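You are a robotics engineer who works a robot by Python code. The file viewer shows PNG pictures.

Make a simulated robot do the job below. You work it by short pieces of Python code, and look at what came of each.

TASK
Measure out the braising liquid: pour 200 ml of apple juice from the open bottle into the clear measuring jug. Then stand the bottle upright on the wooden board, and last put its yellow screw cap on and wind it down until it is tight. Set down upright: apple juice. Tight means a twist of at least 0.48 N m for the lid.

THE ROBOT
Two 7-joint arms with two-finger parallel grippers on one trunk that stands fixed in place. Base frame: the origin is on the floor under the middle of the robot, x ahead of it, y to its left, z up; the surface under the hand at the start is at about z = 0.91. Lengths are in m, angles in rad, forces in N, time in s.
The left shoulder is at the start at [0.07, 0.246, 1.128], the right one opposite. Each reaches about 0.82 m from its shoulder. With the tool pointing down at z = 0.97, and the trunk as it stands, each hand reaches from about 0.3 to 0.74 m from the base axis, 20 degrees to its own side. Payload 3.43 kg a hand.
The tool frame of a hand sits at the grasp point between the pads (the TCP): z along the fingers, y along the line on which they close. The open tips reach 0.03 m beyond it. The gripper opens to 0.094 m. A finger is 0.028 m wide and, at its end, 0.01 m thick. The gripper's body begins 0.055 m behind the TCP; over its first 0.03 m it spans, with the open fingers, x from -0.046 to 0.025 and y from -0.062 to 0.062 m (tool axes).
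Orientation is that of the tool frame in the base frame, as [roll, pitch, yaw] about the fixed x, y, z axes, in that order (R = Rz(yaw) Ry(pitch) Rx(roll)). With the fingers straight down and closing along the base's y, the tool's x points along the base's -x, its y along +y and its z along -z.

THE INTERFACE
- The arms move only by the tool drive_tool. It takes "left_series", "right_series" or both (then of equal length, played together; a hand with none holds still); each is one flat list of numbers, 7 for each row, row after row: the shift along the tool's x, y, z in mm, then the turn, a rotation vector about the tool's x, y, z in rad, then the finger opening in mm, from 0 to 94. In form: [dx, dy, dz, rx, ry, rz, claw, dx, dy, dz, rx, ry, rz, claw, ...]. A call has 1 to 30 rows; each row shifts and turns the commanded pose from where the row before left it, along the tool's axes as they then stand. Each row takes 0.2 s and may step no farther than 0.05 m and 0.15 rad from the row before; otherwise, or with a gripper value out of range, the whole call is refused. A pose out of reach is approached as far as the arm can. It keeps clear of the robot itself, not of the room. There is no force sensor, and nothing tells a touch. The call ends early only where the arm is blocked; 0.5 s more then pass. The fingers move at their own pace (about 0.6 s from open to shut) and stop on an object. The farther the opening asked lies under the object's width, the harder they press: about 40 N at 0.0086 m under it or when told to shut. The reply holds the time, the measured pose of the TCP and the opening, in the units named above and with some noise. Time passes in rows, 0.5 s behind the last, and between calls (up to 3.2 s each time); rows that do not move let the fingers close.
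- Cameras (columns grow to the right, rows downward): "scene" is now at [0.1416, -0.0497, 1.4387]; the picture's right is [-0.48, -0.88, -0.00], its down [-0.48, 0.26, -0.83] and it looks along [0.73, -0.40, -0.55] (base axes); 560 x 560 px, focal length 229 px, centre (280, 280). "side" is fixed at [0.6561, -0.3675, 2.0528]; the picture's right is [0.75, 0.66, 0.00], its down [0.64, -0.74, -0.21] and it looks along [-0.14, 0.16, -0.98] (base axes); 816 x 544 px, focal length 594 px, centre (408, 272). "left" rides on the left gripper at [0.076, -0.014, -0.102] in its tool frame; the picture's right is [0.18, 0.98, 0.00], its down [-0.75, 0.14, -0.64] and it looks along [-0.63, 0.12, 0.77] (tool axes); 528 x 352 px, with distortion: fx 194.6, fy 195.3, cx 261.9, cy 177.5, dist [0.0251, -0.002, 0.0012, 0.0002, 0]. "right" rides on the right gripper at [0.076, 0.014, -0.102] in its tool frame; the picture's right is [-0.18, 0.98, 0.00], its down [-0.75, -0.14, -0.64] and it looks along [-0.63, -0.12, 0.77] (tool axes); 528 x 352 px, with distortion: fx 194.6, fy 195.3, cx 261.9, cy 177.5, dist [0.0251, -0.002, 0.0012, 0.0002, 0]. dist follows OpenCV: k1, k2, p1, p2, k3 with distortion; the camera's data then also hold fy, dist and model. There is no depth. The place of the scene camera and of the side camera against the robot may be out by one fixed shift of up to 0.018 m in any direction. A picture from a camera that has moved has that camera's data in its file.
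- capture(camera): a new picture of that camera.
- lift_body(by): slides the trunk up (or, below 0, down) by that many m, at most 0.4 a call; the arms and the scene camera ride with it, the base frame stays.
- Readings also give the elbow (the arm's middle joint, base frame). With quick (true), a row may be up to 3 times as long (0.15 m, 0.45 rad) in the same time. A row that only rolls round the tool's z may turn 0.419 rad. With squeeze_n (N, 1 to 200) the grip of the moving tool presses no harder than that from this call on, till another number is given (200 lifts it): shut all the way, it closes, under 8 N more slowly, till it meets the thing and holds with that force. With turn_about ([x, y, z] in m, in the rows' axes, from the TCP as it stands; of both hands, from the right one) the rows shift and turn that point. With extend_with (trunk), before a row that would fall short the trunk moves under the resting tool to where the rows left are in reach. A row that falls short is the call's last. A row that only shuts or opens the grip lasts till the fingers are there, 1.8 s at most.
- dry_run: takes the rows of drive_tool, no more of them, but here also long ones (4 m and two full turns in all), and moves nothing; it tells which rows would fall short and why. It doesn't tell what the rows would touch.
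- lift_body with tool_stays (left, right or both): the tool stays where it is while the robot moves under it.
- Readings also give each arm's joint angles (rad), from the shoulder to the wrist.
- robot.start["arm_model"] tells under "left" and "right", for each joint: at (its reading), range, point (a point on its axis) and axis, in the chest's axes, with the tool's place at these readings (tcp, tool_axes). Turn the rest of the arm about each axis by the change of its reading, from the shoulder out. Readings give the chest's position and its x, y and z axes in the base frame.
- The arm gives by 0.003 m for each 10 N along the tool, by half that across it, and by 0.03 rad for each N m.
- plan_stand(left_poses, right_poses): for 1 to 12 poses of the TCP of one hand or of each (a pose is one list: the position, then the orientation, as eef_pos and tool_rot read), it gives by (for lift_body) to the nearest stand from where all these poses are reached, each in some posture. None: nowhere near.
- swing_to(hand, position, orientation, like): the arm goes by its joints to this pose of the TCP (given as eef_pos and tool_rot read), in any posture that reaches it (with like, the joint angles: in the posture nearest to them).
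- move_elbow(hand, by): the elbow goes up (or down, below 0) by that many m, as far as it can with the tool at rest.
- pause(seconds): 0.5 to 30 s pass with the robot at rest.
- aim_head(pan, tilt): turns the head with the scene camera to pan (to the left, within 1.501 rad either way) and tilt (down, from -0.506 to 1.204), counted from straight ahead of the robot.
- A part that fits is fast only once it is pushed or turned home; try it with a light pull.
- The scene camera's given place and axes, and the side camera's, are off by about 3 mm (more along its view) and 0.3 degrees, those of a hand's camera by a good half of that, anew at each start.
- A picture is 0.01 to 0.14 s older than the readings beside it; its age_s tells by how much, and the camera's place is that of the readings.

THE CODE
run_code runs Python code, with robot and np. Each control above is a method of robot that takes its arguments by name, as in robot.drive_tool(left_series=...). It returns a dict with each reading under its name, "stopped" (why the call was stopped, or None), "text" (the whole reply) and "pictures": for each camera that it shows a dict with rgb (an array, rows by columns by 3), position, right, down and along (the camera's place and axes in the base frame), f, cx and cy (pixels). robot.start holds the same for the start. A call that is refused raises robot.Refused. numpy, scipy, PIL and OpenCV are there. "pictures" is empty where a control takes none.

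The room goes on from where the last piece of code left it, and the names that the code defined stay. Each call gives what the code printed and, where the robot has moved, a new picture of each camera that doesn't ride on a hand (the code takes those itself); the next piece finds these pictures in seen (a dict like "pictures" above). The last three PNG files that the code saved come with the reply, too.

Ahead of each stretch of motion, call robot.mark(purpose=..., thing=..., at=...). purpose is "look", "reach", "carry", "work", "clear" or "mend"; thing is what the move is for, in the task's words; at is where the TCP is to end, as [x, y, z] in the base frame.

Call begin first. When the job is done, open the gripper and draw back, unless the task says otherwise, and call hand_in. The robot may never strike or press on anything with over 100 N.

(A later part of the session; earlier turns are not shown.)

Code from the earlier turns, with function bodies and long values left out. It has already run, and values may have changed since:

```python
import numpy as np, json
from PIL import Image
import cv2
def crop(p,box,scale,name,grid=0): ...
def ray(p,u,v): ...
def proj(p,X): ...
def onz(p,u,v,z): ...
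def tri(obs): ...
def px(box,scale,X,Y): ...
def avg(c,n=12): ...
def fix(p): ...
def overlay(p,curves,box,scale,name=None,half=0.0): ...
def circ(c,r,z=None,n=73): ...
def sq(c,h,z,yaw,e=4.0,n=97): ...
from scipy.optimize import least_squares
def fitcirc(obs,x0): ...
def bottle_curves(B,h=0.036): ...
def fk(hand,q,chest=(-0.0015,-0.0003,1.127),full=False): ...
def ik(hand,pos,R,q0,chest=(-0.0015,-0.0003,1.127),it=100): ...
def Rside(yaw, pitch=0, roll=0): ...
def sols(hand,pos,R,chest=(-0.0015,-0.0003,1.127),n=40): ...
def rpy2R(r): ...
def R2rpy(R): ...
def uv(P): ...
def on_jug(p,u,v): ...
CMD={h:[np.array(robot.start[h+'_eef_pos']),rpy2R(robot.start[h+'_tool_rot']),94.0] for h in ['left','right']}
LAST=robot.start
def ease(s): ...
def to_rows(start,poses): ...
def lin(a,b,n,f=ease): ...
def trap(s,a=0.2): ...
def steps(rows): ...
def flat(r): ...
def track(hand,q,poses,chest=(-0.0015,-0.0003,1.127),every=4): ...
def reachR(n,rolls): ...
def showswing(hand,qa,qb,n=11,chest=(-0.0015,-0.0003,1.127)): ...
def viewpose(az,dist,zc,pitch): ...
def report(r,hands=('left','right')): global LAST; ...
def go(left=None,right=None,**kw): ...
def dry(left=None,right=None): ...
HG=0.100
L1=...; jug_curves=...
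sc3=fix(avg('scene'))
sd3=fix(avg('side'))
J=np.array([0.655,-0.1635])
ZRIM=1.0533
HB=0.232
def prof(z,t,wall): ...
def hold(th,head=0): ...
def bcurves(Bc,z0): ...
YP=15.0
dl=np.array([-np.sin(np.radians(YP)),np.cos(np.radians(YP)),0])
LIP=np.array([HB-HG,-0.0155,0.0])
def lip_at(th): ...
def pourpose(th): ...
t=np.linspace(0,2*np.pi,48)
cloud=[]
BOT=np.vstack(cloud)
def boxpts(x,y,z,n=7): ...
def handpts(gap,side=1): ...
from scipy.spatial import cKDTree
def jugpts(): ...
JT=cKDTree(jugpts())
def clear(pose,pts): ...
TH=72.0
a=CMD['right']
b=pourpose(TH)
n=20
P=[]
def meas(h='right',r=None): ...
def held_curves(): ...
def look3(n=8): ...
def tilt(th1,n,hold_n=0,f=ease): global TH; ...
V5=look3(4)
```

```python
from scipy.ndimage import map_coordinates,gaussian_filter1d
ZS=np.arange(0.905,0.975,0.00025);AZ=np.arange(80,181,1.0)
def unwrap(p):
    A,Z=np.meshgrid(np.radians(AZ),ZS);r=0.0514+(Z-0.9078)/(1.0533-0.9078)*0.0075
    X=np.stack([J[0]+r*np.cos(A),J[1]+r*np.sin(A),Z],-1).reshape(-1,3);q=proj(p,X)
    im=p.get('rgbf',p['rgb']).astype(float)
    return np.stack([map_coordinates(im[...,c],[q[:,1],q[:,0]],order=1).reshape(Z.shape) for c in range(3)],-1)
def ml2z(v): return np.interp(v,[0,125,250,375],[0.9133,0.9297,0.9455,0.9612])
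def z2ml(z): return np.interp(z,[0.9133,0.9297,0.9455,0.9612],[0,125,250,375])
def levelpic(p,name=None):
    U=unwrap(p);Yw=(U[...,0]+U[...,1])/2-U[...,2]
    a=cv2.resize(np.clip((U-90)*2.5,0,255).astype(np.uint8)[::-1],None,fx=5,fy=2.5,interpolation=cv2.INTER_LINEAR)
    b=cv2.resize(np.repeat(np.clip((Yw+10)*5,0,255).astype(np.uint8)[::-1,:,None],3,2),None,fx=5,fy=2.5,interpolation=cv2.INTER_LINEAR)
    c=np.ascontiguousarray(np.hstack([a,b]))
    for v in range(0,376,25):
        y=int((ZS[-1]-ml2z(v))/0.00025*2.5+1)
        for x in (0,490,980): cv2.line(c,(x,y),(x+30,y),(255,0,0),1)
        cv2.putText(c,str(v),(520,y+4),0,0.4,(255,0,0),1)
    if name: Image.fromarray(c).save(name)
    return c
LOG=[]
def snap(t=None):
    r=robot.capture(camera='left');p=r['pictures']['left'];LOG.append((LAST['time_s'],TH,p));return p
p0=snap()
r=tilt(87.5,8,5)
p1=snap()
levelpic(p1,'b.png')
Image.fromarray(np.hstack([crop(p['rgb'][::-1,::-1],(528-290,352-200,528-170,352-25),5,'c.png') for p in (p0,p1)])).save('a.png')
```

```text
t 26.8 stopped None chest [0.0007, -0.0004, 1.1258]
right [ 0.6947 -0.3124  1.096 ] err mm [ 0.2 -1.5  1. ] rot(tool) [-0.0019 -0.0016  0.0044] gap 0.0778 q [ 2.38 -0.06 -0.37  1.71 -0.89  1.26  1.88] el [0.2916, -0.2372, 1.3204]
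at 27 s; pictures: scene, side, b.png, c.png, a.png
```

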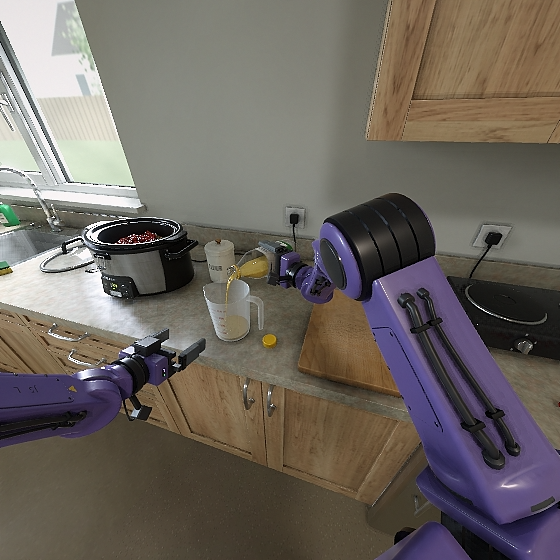

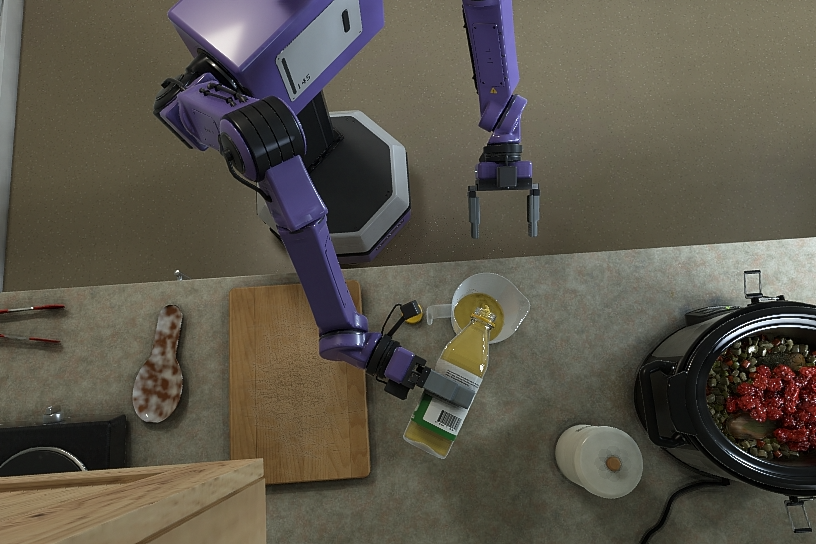

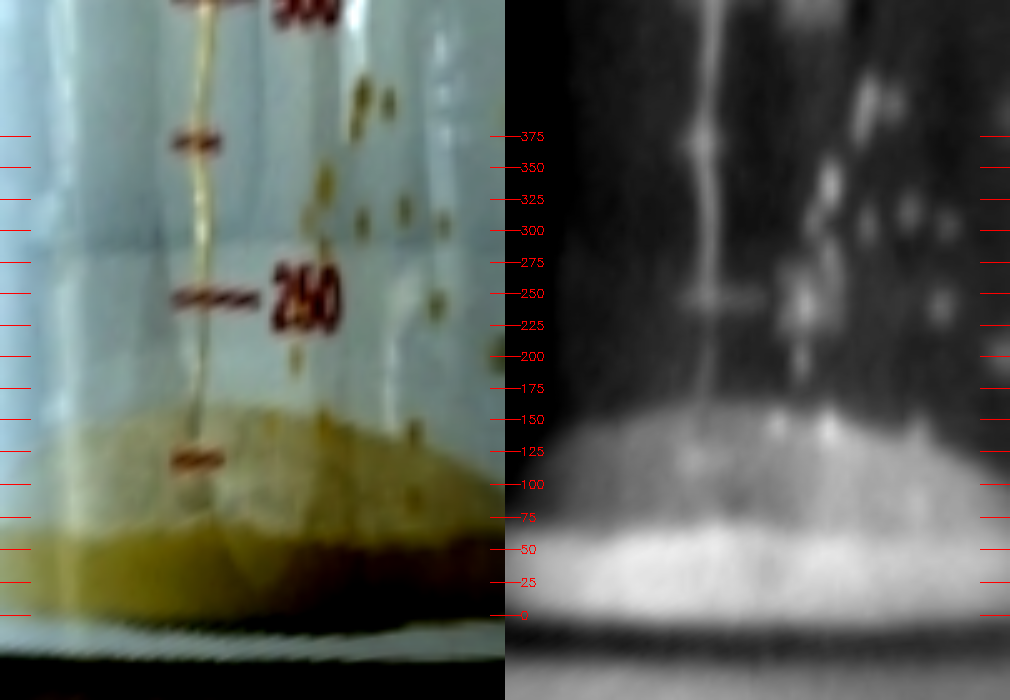

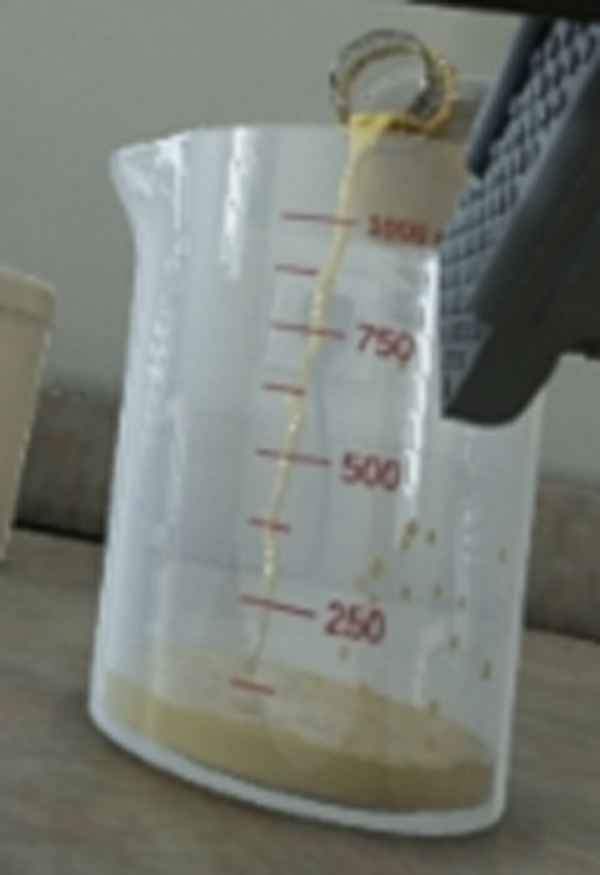

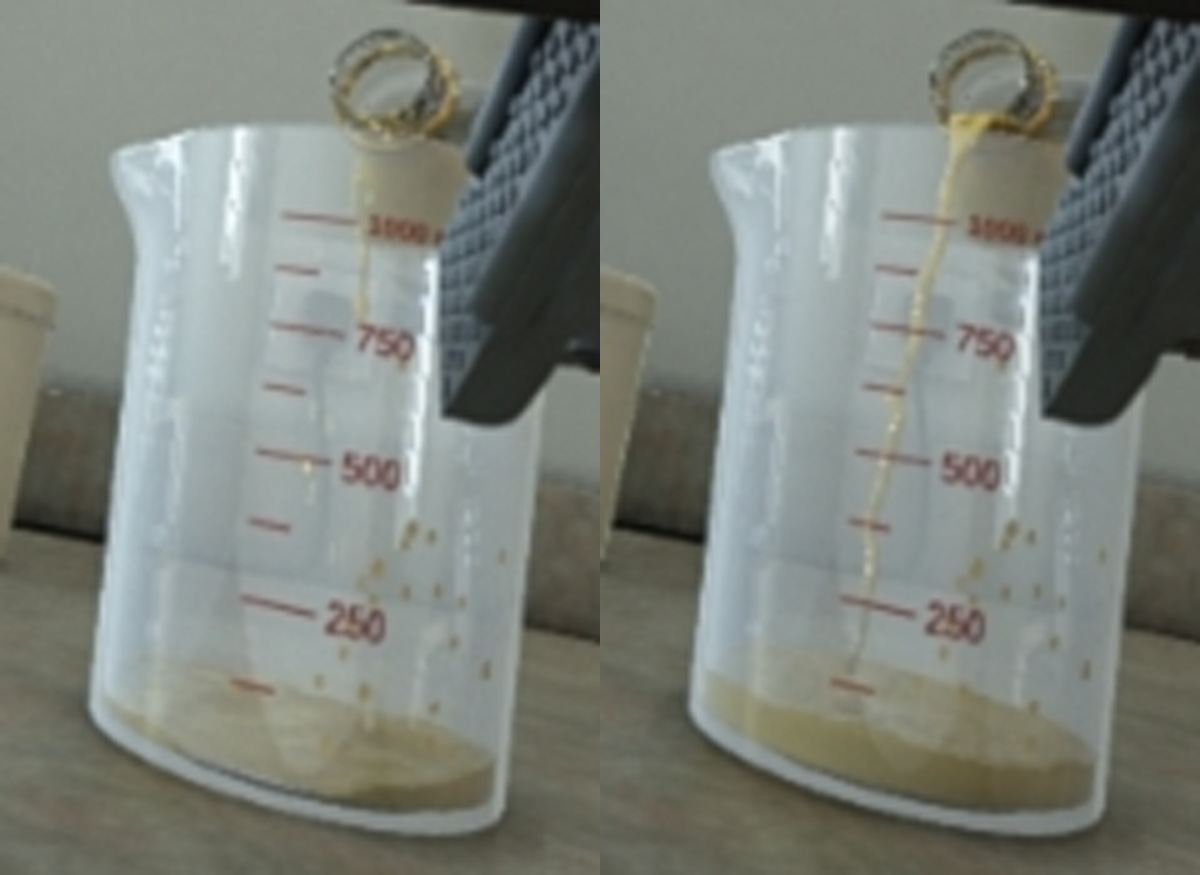

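```python
def withpose(p):
    q=dict(p)
    for k in ('position','right','down','along'): q[k]=L1[k]
    return q
def level(p,verbose=False):
    U=unwrap(withpose(p));Yw=(U[...,0]+U[...,1])/2-U[...,2]
    red=gaussian_filter1d((U[...,0]-U[...,1])[:,(AZ>=116)&(AZ<=122)].mean(1),3);offs=[]
    for zm in (0.9455,0.9612):
        w=np.abs(ZS-zm)<0.003;offs.append(ZS[w][np.argmax(red[w])]-zm)
    off=float(np.mean(offs))
    out=[]
    for lo,hi in ((98,112),(125,134)):
        g=gaussian_filter1d(np.median(Yw[:,(AZ>=lo)&(AZ<=hi)],1),4,order=1)
        w=(ZS>0.9155)&(ZS<0.955);gi=-g*w
        pk=[i for i in range(1,len(g)-1) if gi[i]>=gi[i-1] and gi[i]>gi[i+1] and gi[i]>0.55*gi.max()]
        out.append(z2ml(ZS[pk[0]]-off-0.0003))
    if verbose: print('off',offs,out)
    return float(np.mean(out)),out
v1,_=level(p1,True)
pp=snap();v,o=level(pp,True);print('now',v,o)
HIST=[]
if 55<v1<80 and 65<v<125 and abs(o[0]-o[1])<20:
    r=tilt(89.7,5)
    for k in range(16):
        pp=snap();v,o=level(pp);tt=LAST['time_s'];HIST.append((tt,TH,v))
        rate=(HIST[-1][2]-HIST[-3][2])/(HIST[-1][0]-HIST[-3][0]) if len(HIST)>2 else 15
        print('   level',round(v),np.round(o),'rate',round(rate,1),'TH',TH)
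        if v+max(rate,5)*1.0>=197: break
        # keep a steady thin stream: about 35 ml ahead of the level
        want=min(91.6,84.4+(v+42)/31)
        r=tilt(max(TH,min(TH+0.5,want)),1)
    r=tilt(76,3,1,f=lambda s:[0,0.45,0.85,1][int(round(s*3))])
    pe=snap();print('end',level(pe,True))
    levelpic(withpose(pe),'b.png')
    ps=[LOG[i][2] for i in np.linspace(3,len(LOG)-1,4).astype(int)]
    Image.fromarray(np.hstack([crop(p['rgb'][::-1,::-1],(528-280,352-200,528-180,352-25),4,'a.png') for p in ps])).save('a.png')
```

```text
off [np.float64(0.000999999999995449), np.float64(0.0007999999999936946)] [np.float64(64.78658536588048), np.float64(72.40853658539186)]
off [np.float64(0.0007499999999954765), np.float64(0.0007999999999936946)] [np.float64(77.17225609758604), np.float64(84.7942073170974)]
now 80.98323170734173 [np.float64(77.17225609758604), np.float64(84.7942073170974)]
t 31.5 stopped None chest [0.0007, -0.0003, 1.1258]
right [ 0.693  -0.3098  1.1006] err mm [-1.4  0.6  0.5] rot(tool) [-0.0008 -0.0006  0.0048] gap 0.0778 q [ 2.4  -0.08 -0.37  1.72 -0.89  1.26  1.85] el [0.2868, -0.2363, 1.3199]
   level 108 [112. 103.] rate 15 TH 89.7
t 31.8 stopped None chest [0.0006, -0.0003, 1.1258]
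right [ 0.6929 -0.3098  1.1008] err mm [-1.5  0.6  0.7] rot(tool) [-0.0008 -0.0006  0.0048] gap 0.0778 q [ 2.4  -0.08 -0.37  1.72 -0.89  1.26  1.85] el [0.2868, -0.2363, 1.3199]
   level 115 [112. 118.] rate 15 TH 89.7
t 32.2 stopped None chest [0.0006, -0.0003, 1.1258]
right [ 0.6929 -0.3098  1.1008] err mm [-1.5  0.6  0.7] rot(tool) [-0.0008 -0.0006  0.0048] gap 0.0778 q [ 2.4  -0.08 -0.37  1.72 -0.89  1.26  1.85] el [0.2868, -0.2363, 1.3199]
   level 128 [125. 131.] rate 28.7 TH 89.7
t 32.8 stopped None chest [0.0006, -0.0003, 1.1258]
right [ 0.6935 -0.3101  1.1006] err mm [-0.8  0.3  0.1] rot(tool) [ 0.0042 -0.0006  0.0038] gap 0.0778 q [ 2.4  -0.08 -0.38  1.72 -0.89  1.25  1.86] el [0.2868, -0.2363, 1.3199]
   level 125 [124. 126.] rate 9.5 TH 89.87653565666491
t 33.2 stopped None chest [0.0005, -0.0003, 1.1258]
right [ 0.6941 -0.3103  1.1004] err mm [-0.2  0.1 -0.1] rot(tool) [ 0.0042 -0.0006  0.0038] gap 0.0778 q [ 2.4  -0.08 -0.38  1.72 -0.89  1.25  1.86] el [0.2876, -0.2373, 1.3215]
   level 131 [132. 130.] rate 3.0 TH 89.87653565666491
t 34.3 stopped None chest [0.0005, -0.0003, 1.1258]
right [ 0.6942 -0.31    1.1019] err mm [-0.1  0.3  1.2] rot(tool) [-0.0008 -0.0026 -0.0015] gap 0.0778 q [ 2.4  -0.08 -0.38  1.71 -0.89  1.26  1.85] el [0.2878, -0.2342, 1.3198]
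   level 149 [146. 152.] rate 15.8 TH 89.97212127399004
t 35.0 stopped None chest [0.0006, -0.0003, 1.1258]
right [ 0.6939 -0.3098  1.1016] err mm [-0.4  0.4 -0.3] rot(tool) [ 0.0022 -0.0006  0.0032] gap 0.0778 q [ 2.4  -0.08 -0.38  1.71 -0.89  1.25  1.85] el [0.2872, -0.2322, 1.3217]
   level 157 [163. 152.] rate 14.8 TH 90.47212127399004
t 35.5 stopped None chest [0.0005, -0.0003, 1.1258]
right [ 0.6927 -0.3115  1.1027] err mm [-1.6 -1.4 -0. ] rot(tool) [ 0.0002 -0.0016  0.0035] gap 0.0778 q [ 2.4  -0.08 -0.38  1.71 -0.89  1.25  1.84] el [0.2874, -0.2324, 1.3197]
   level 162 [161. 163.] rate 11.5 TH 90.8334422213154
t 36.2 stopped None chest [0.0004, -0.0002, 1.1258]
right [ 0.693  -0.3092  1.1034] err mm [-1.3  0.8  0.3] rot(tool) [-0.0008 -0.0016  0.0043] gap 0.0778 q [ 2.4  -0.08 -0.38  1.72 -0.89  1.26  1.84] el [0.2833, -0.2332, 1.3206]
   level 180 [174. 186.] rate 19.0 TH 90.99294610044971
t 37.3 stopped None chest [0.0009, 0.001, 1.1278]
right [ 0.6928 -0.3096  1.0788] err mm [-1.5  0.6  0.5] rot(tool) [-0.0002 -0.0015  0.0017] gap 0.0778 q [ 2.36 -0.01 -0.32  1.71 -0.89  1.27  2.  ] el [0.297, -0.2521, 1.3161]
off [np.float64(0.0007499999999954765), np.float64(0.0007999999999936946)] [np.float64(168.31487341773817), np.float64(170.2927215190029)]
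end (169.30379746837053, [np.float64(168.31487341773817), np.float64(170.2927215190029)])
at 37 s; pictures: scene, side, b.png, a.png
```

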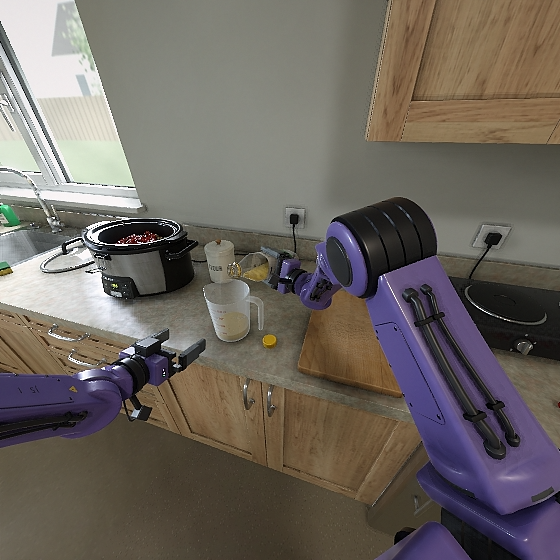

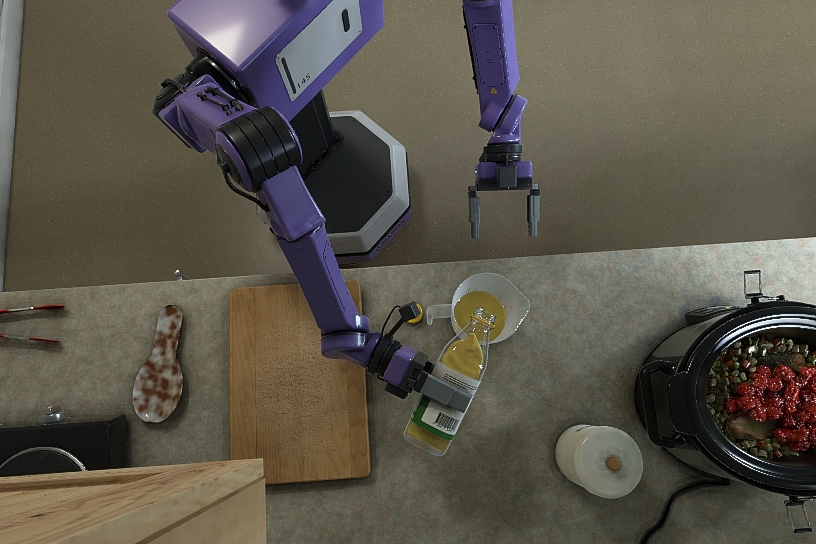

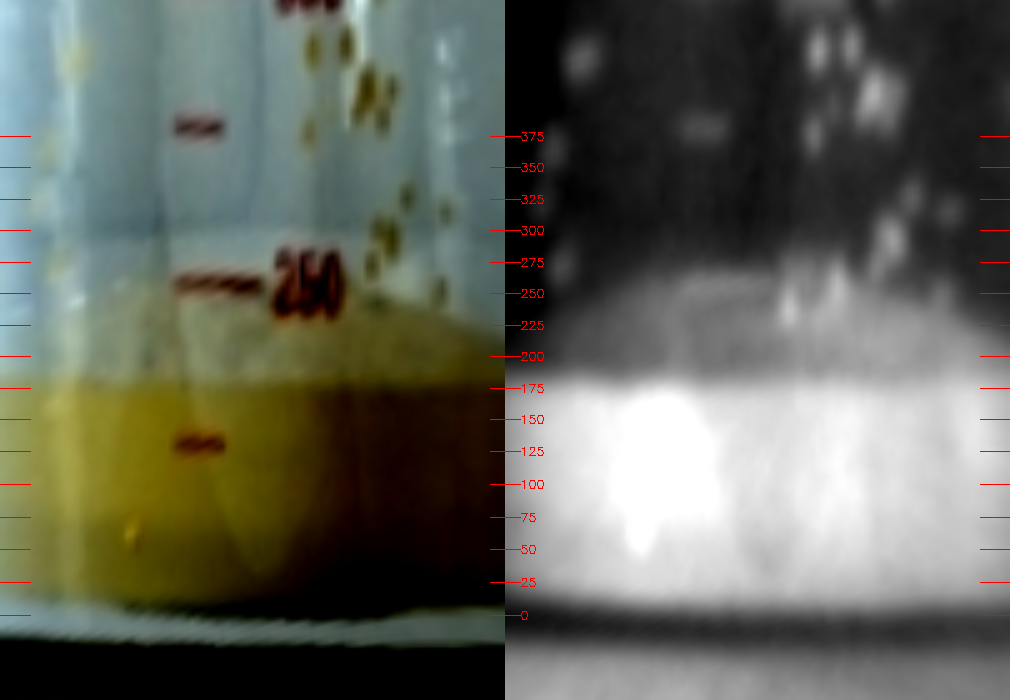

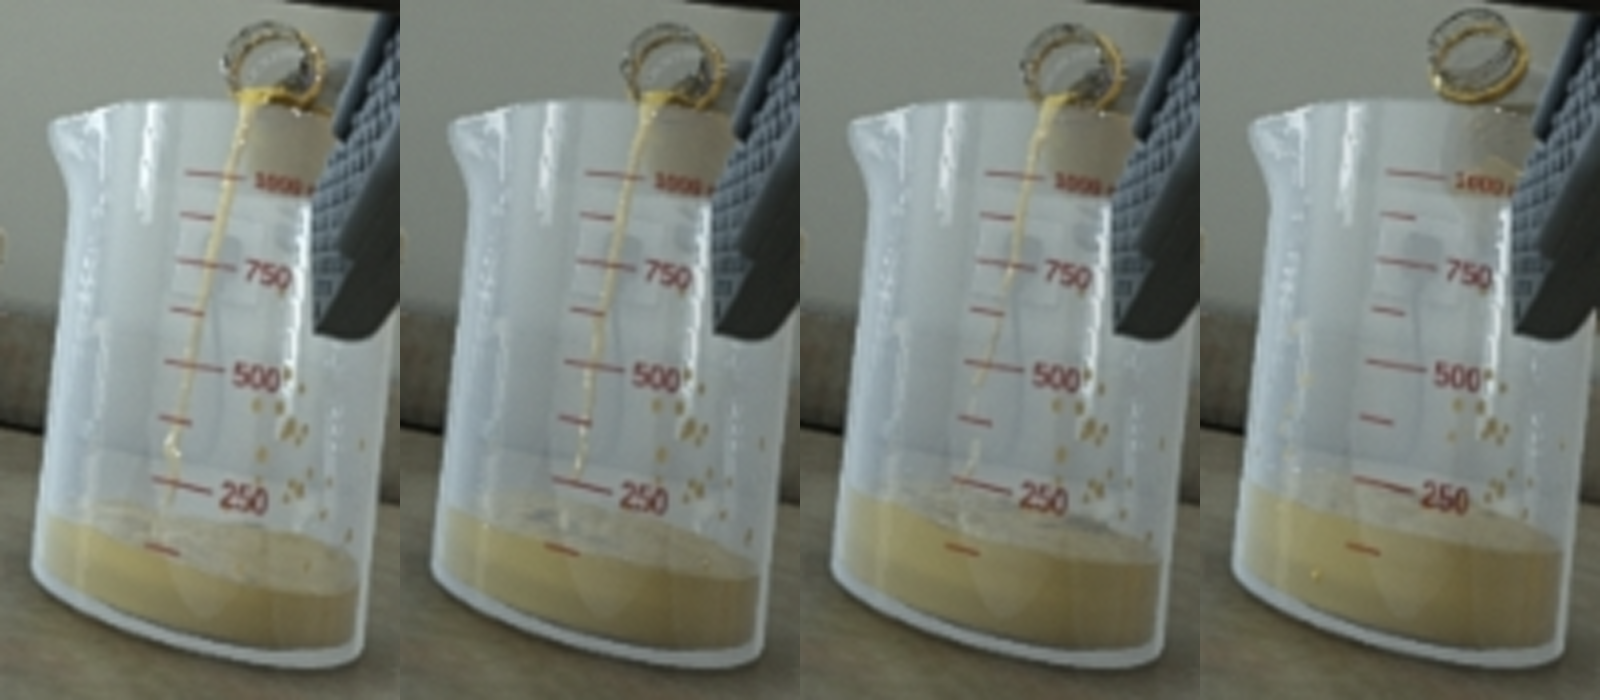

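```python
def level2(p,verbose=False):
    U=unwrap(withpose(p));Yw=(U[...,0]+U[...,1])/2-U[...,2]
    red=gaussian_filter1d((U[...,0]-U[...,1])[:,(AZ>=116)&(AZ<=122)].mean(1),3);offs=[]
    for zm in (0.9297,0.9455,0.9612):
        w=np.abs(ZS-zm)<0.003;offs.append(ZS[w][np.argmax(red[w])]-zm)
    off=float(np.median(offs));out=[]
    for lo,hi in ((84,91),(97,105),(106,114),(115,124),(125,134),(135,144),(145,155),(156,166),(167,178)):
        g=gaussian_filter1d(np.median(Yw[:,(AZ>=lo)&(AZ<=hi)],1),4,order=1)
        w=(ZS>0.9155)&(ZS<0.955);gi=-g*w
        pk=[i for i in range(1,len(g)-1) if gi[i]>=gi[i-1] and gi[i]>gi[i+1] and gi[i]>0.55*gi.max()]
        out.append(z2ml(ZS[pk[0]]-off-0.0003))
    if verbose: print('off',np.round(offs,4),np.round(out))
    return float(np.median(out)),out
La=avg('left',6);print(level2(La,True)[0])
for t_,th_,p in LOG: print(t_,round(th_,2),round(level2(p,True)[0]))
levelpic(withpose(La),'a.png')
s2=fix(avg('side',3));crop(s2,(380,260,560,400),6,'b.png')
crop(La['rgb'][::-1,::-1],(528-300,352-200,528-130,352-5),5,'c.png')
```

```text
off [0.0008 0.0007 0.0008] [182. 180. 180. 180. 180. 180. 178. 176. 178.]
179.9841772152118
off [0.0005 0.001  0.0008] [ 33.  27. 134. 136. 138. 127. 123. 117. 100.]
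19.6 85.0 123
off [0.0005 0.001  0.0008] [ 67.  62.  67.  71.  73.  62. 148. 140. 119.]
26.8 87.5 71
off [0.0005 0.0007 0.0008] [ 77.  72.  85.  85.  85.  93.  95. 165.  85.]
26.8 87.5 85
off [0.0003 0.001  0.0008] [117. 117. 111. 111. 104.  92.  92. 198. 176.]
31.5 89.7 111
off [0.0003 0.001  0.0008] [125. 113. 113. 119. 119. 106. 100. 102. 104.]
31.8 89.7 113
off [0.0003 0.0007 0.0008] [119. 123. 125. 127. 131. 129. 115. 186. 127.]
32.2 89.7 127
off [0.0003 0.001  0.0008] [129. 123. 131. 129. 127. 123. 125. 196. 125.]
32.8 89.88 127
off [0.0003 0.0007 0.0005] [138. 131. 133. 133. 131. 131. 129. 202. 131.]
33.2 89.88 131
off [0.0005 0.0007 0.0005] [142. 146. 150. 152. 152. 152. 150. 152. 148.]
34.3 89.97 150
off [0.0005 0.0007 0.0005] [166. 168. 158. 148. 152. 152. 150. 150. 150.]
35.0 90.47 152
off [0.0005 0.0007 0.0005] [164. 160. 162. 156. 164. 168. 168. 174. 168.]
35.5 90.83 164
off [0.0005 0.0005 0.0005] [166. 172. 180. 178. 186. 184. 174. 164. 160.]
36.2 90.99 174
off [0.0008 0.0007 0.0008] [172. 168. 172. 168. 170. 170. 168. 168. 174.]
37.3 76 170
at 39 s; pictures: a.png, b.png, c.png
```

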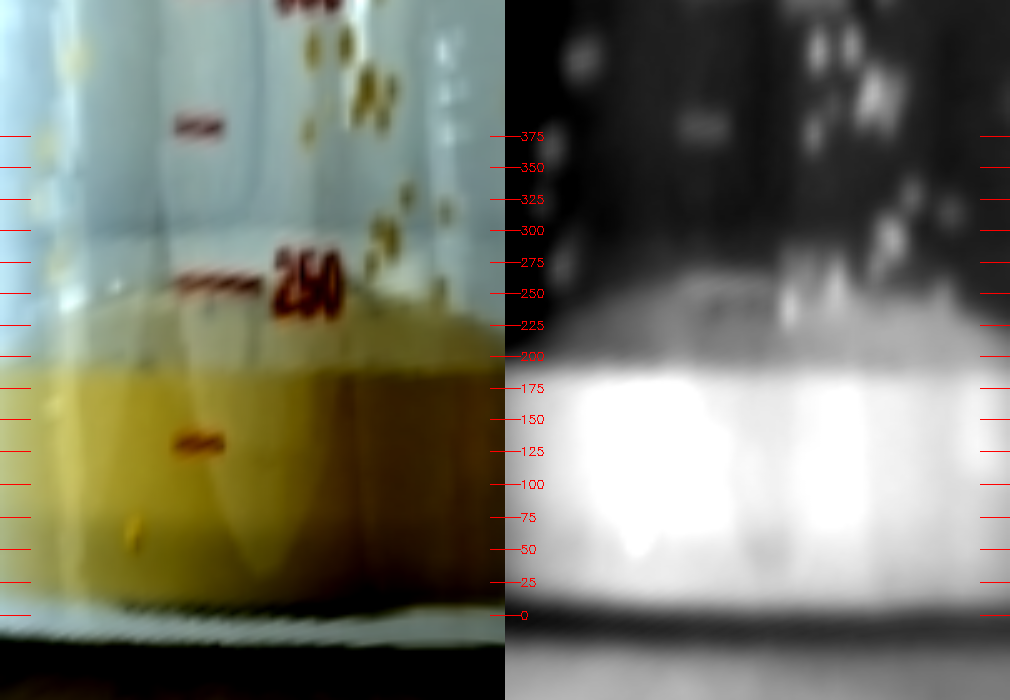

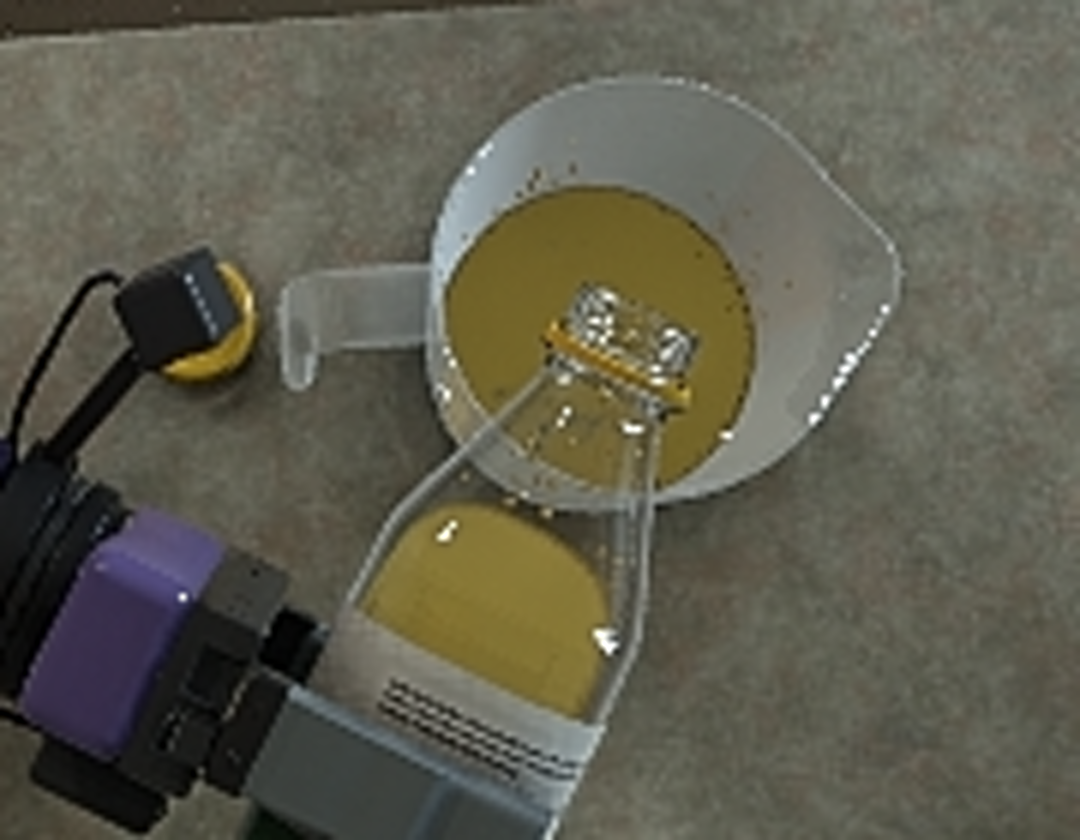

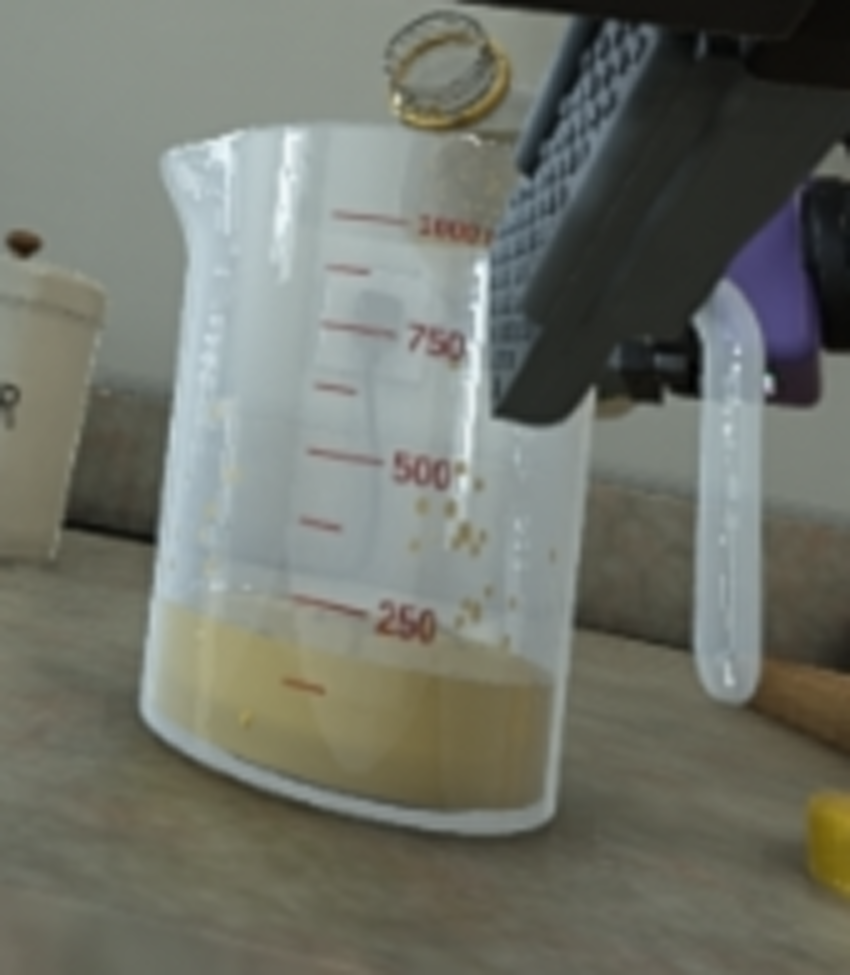

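```python
robot.mark(purpose='work',thing='pour the last 20 ml of apple juice into the measuring jug',at=flat(pourpose(91.7)[0]))
r=tilt(91.7,10,f=lambda s:ease(s**0.85))
vs=[];t0=LAST['time_s']
for k in range(14):
    pp=snap();v,o=level2(pp,True);vs.append(v);el=LAST['time_s']-t0
    print('   level',round(v),'el',round(el,1))
    if v>=198 or (len(vs)>1 and (vs[-1]+vs[-2])/2>=193): break
    r=tilt(min(92.4,TH+0.3) if (k in (5,9) and v<190) else TH,1)
r=tilt(76,3,1,f=lambda s:[0,0.45,0.85,1][int(round(s*3))])
pe=snap();print('end',level2(pe,True)[0])
ps=[LOG[i][2] for i in np.linspace(len(LOG)-len(vs)-1,len(LOG)-1,4).astype(int)]
Image.fromarray(np.hstack([crop(p['rgb'][::-1,::-1],(528-280,352-200,528-180,352-25),4,'a.png') for p in ps])).save('a.png')
```

```text
t 41.5 stopped None chest [0.0008, 0.001, 1.1278]
right [ 0.6942 -0.3093  1.1058] err mm [-0.   0.5  1.1] rot(tool) [ 0.0023 -0.0026  0.0037] gap 0.0779 q [ 2.4  -0.09 -0.38  1.72 -0.89  1.25  1.83] el [0.285, -0.2312, 1.3224]
off [0.0008 0.001  0.001 ] [186. 184. 182. 180. 178. 178. 176. 180. 182.]
   level 180 el 0.0
t 41.9 stopped None chest [0.001, 0.001, 1.1278]
right [ 0.6945 -0.3088  1.1056] err mm [0.3 1.  0.9] rot(tool) [ 0.0013 -0.0026  0.0017] gap 0.0779 q [ 2.4  -0.09 -0.38  1.72 -0.89  1.25  1.83] el [0.285, -0.2312, 1.3224]
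off [0.0008 0.001  0.001 ] [194. 192. 190. 188. 190. 186. 184. 184. 192.]
   level 190 el 0.4
t 42.3 stopped None chest [0.0009, 0.001, 1.1278]
right [ 0.6944 -0.3088  1.1056] err mm [0.2 1.  0.9] rot(tool) [ 0.0013 -0.0016  0.0007] gap 0.0779 q [ 2.4  -0.09 -0.38  1.72 -0.89  1.25  1.83] el [0.285, -0.2312, 1.3224]
off [0.0008 0.001  0.0008] [206. 202. 198. 194. 196. 196. 198. 198. 198.]
   level 198 el 0.8
t 43.5 stopped None chest [0.0009, 0.0009, 1.1282]
right [ 0.6935 -0.3095  1.0795] err mm [-0.8  0.7  1.2] rot(tool) [ 0.0001 -0.0045 -0.0023] gap 0.0779 q [ 2.36 -0.02 -0.32  1.71 -0.89  1.26  2.  ] el [0.2938, -0.2529, 1.3156]
off [0.0008 0.001  0.001 ] [206. 204. 202. 202. 202. 202. 202. 200. 246.]
end 202.13607594937247
at 44 s; pictures: scene, side, a.png
```

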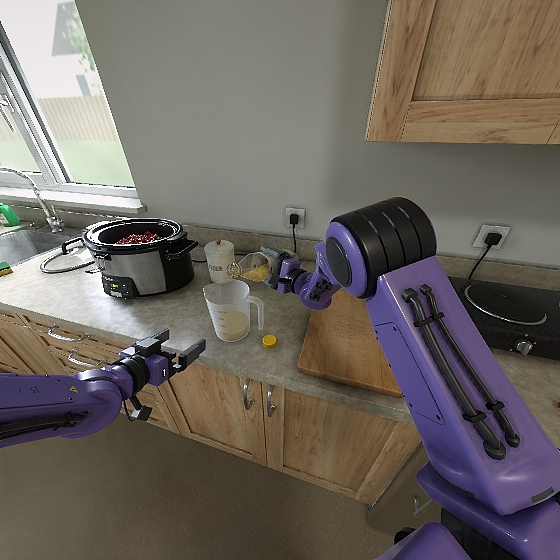

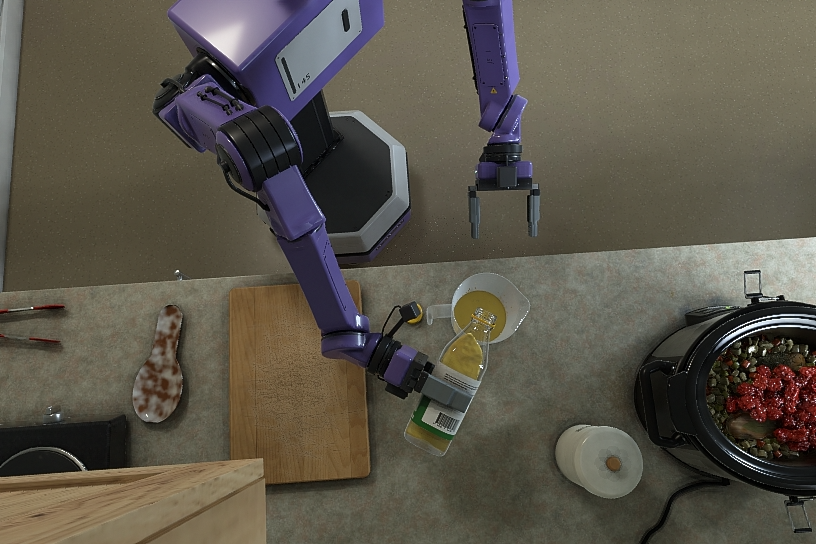

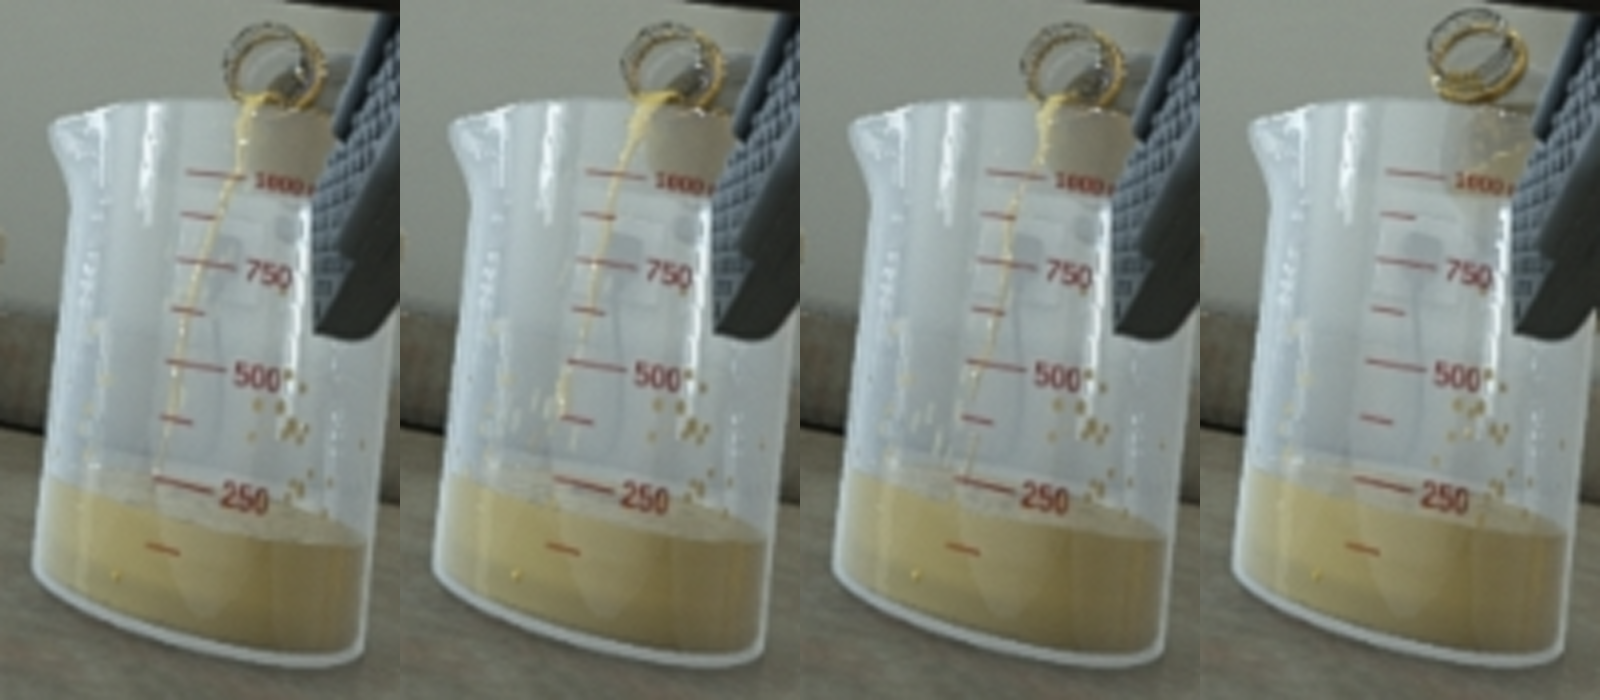

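```python
La=avg('left',10);print('level',level2(La,True)[0])
levelpic(withpose(La),'a.png')
crop(withpose(La),(0,0,200,150),6,'b.png',10)
crop(L1,(0,0,200,150),6,'c.png',10)
print(La['position'],L1['position'],La['along'],L1['along'])
```

```text
off [0.0008 0.001  0.001 ] [206. 204. 204. 204. 204. 200. 202. 200. 244.]
level 204.11392405063808
[0.4792 0.0679 0.9689] [0.4792 0.0677 0.9703] [ 0.7257 -0.6032  0.331 ] [ 0.7243 -0.6046  0.3316]
at 46 s; pictures: a.png, b.png, c.png
```

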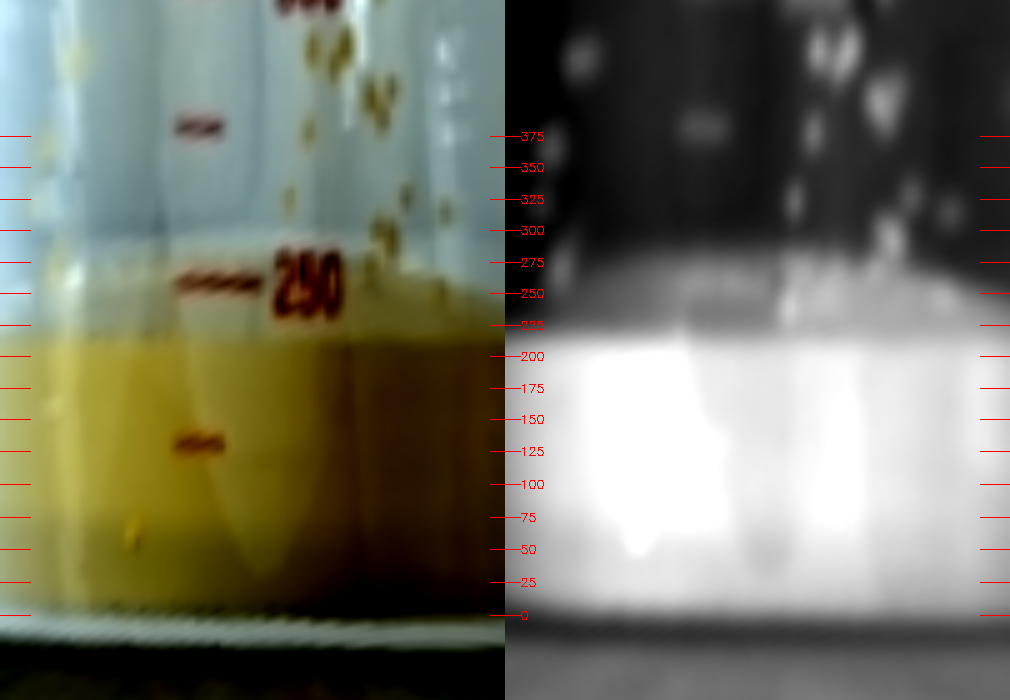

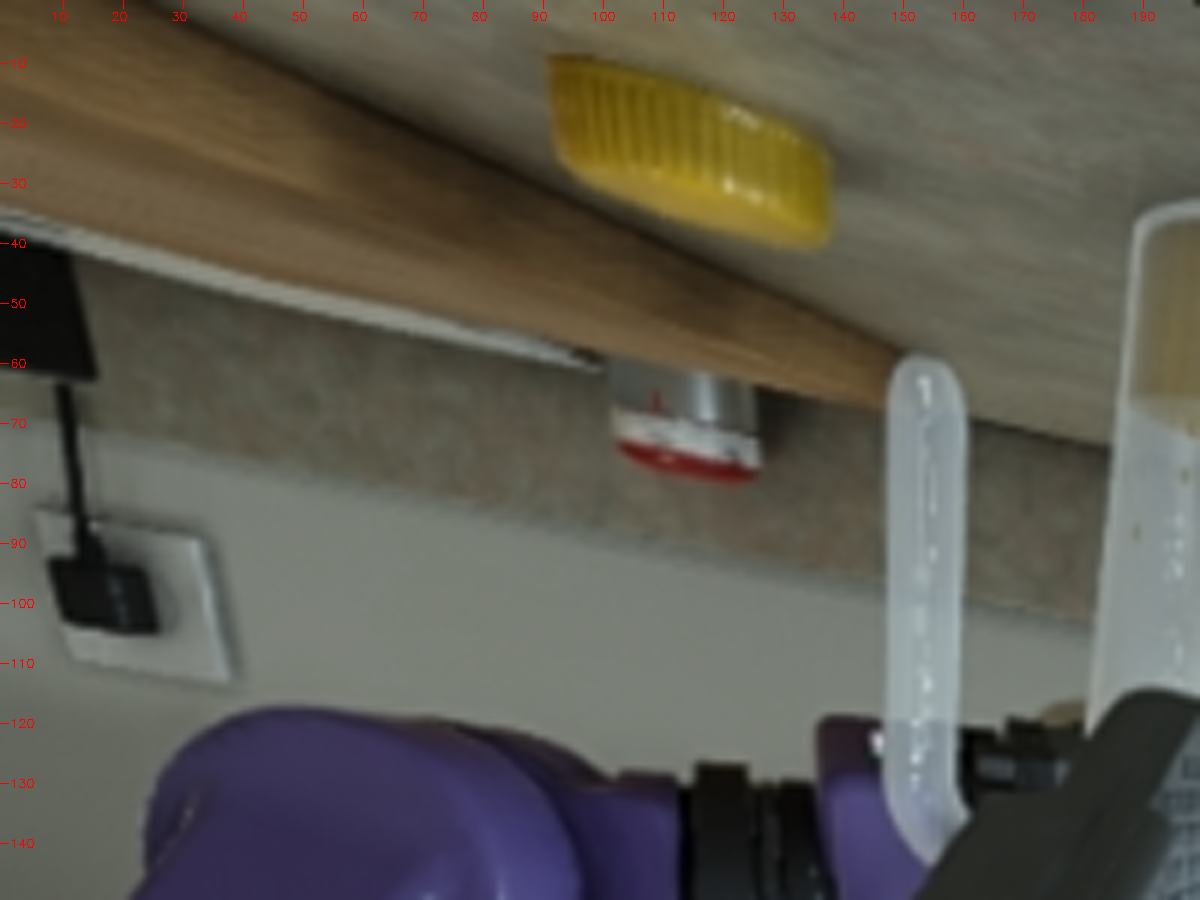

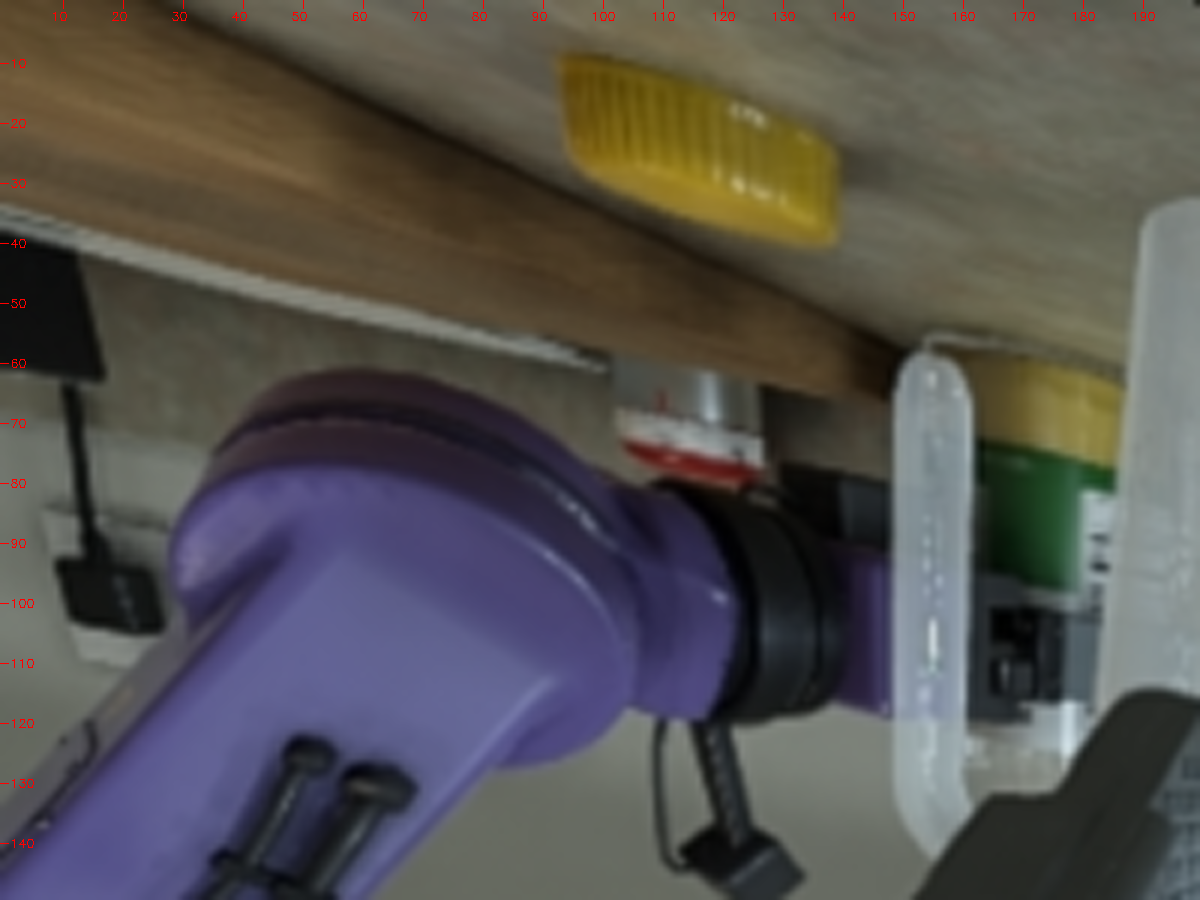

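```python
Lb=La
nrm=np.array([0.7078,0.7064,0]);p0b=np.array([0.4367,-0.2574,0])
def onplane(p,u,v,p0,n):
    o,d=ray(p,u,v);return o+d*((p0-o)@n)/(d@n)
for nm,qs in (('bottom',[(170,0),(400,118),(620,218),(890,350)]),('top',[(0,65),(330,205),(600,305),(880,400)])):
    print(nm,[onplane(Lb,x/6-0.5,y/6-0.5,p0b,nrm).round(4) for x,y in qs])
# cap: fit cylinder to silhouettes in left, side and scene pictures
def sil_fit(obs,x0):
    from scipy.spatial import ConvexHull
    def f(x):
        r=[]
        for p,P in obs:
            cc=np.vstack([proj(p,circ(x[:2],x[4],x[2],181)),proj(p,circ(x[:2],x[4]-0.0007,x[3],181))]);eq=ConvexHull(cc).equations
            r+=[np.max(eq[:,:2]@q+eq[:,2]) for q in P]
        return r
    s=least_squares(f,x0,diff_step=1e-4);return s.x,np.round(s.fun,1)
cl=[np.array(q)/6-0.5 for q in [(549,62),(590,56),(660,68),(740,100),(810,135),(833,170),(832,225),(800,250),(740,240),(660,218),(590,188),(556,150),(552,110)]]
cs=[px((395,262),7,*q) for q in [(121,282),(170,300),(193,355),(172,408),(121,430),(68,408),(48,355),(70,300)]]
cc_=[px((195,272),11,*q) for q in [(820,685),(880,708),(898,760),(880,815),(820,838),(762,815),(741,760),(762,708)]]
print('cap',*sil_fit([(Lb,cl),(sd3,cs),(sc3,cc_)],[0.553,-0.2387,0.909,0.924,0.02]))
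print('cap L+sd',*sil_fit([(Lb,cl),(sd3,cs)],[0.553,-0.2387,0.909,0.924,0.02]))
print('handle tip',tri([(sd3,*px((395,262),7,243,425)),(sc3,*px((195,272),11,722,622)),(Lb,927/6-.5,385/6-.5)]))
def hcurves(L=0.1035,az=223.5):
    hd=np.array([np.cos(np.radians(az)),np.sin(np.radians(az))]);hn=np.array([-hd[1],hd[0]]);o=[]
    for w in (-0.011,0.011):
        o.append(np.array([np.r_[J+hd*a+hn*w,z] for a,z in ((0.058,1.044),(L-0.015,1.044),(L,1.028),(L-0.002,0.93))]))
    return o
a=overlay(Lb,hcurves(),(120,40,220,180),6,half=0.5);b=overlay(sd3,hcurves(),(395,285,465,345),9);c=overlay(sc3,hcurves(),(235,285,285,350),12)
Image.fromarray(a).save('a.png');Image.fromarray(b).save('b.png');Image.fromarray(c).save('c.png')
```

```text
bottom [array([ 0.4928, -0.3136,  0.9069]), array([ 0.5242, -0.3451,  0.9087]), array([ 0.5696, -0.3906,  0.9082]), array([ 0.6676, -0.4887,  0.9103])]
top [array([ 0.4719, -0.2927,  0.9278]), array([ 0.5101, -0.3309,  0.9306]), array([ 0.562 , -0.383 ,  0.9309]), array([ 0.6616, -0.4828,  0.9287])]
cap [ 0.5523 -0.2384  0.9076  0.9231  0.0203] [-0.4 -0.4  0.5  0.1  0.1  0.3  0.1 -0.5  0.   0.4  0.1  0.8  0.4 -0.6 -0.1  0.1 -0.1 -0.2 -0.4 -0.5 -0.3 -0.  -0.1  0.1 -0.3 -0.5 -0.5  0.3 -0.1]
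cap L+sd [ 0.5523 -0.2384  0.9076  0.9231  0.0203] [-0.4 -0.5  0.5  0.   0.   0.2  0.1 -0.5  0.   0.4  0.1  0.8  0.4 -0.6 -0.2  0.  -0.1 -0.2 -0.3 -0.5 -0.4]
handle tip (array([ 0.5896, -0.2315,  0.9398]), [array([-0.1, -1.8]), array([ 1. , -0.9]), array([ 1.9, -1.3])])
at 46 s; pictures: a.png, b.png, c.png
```

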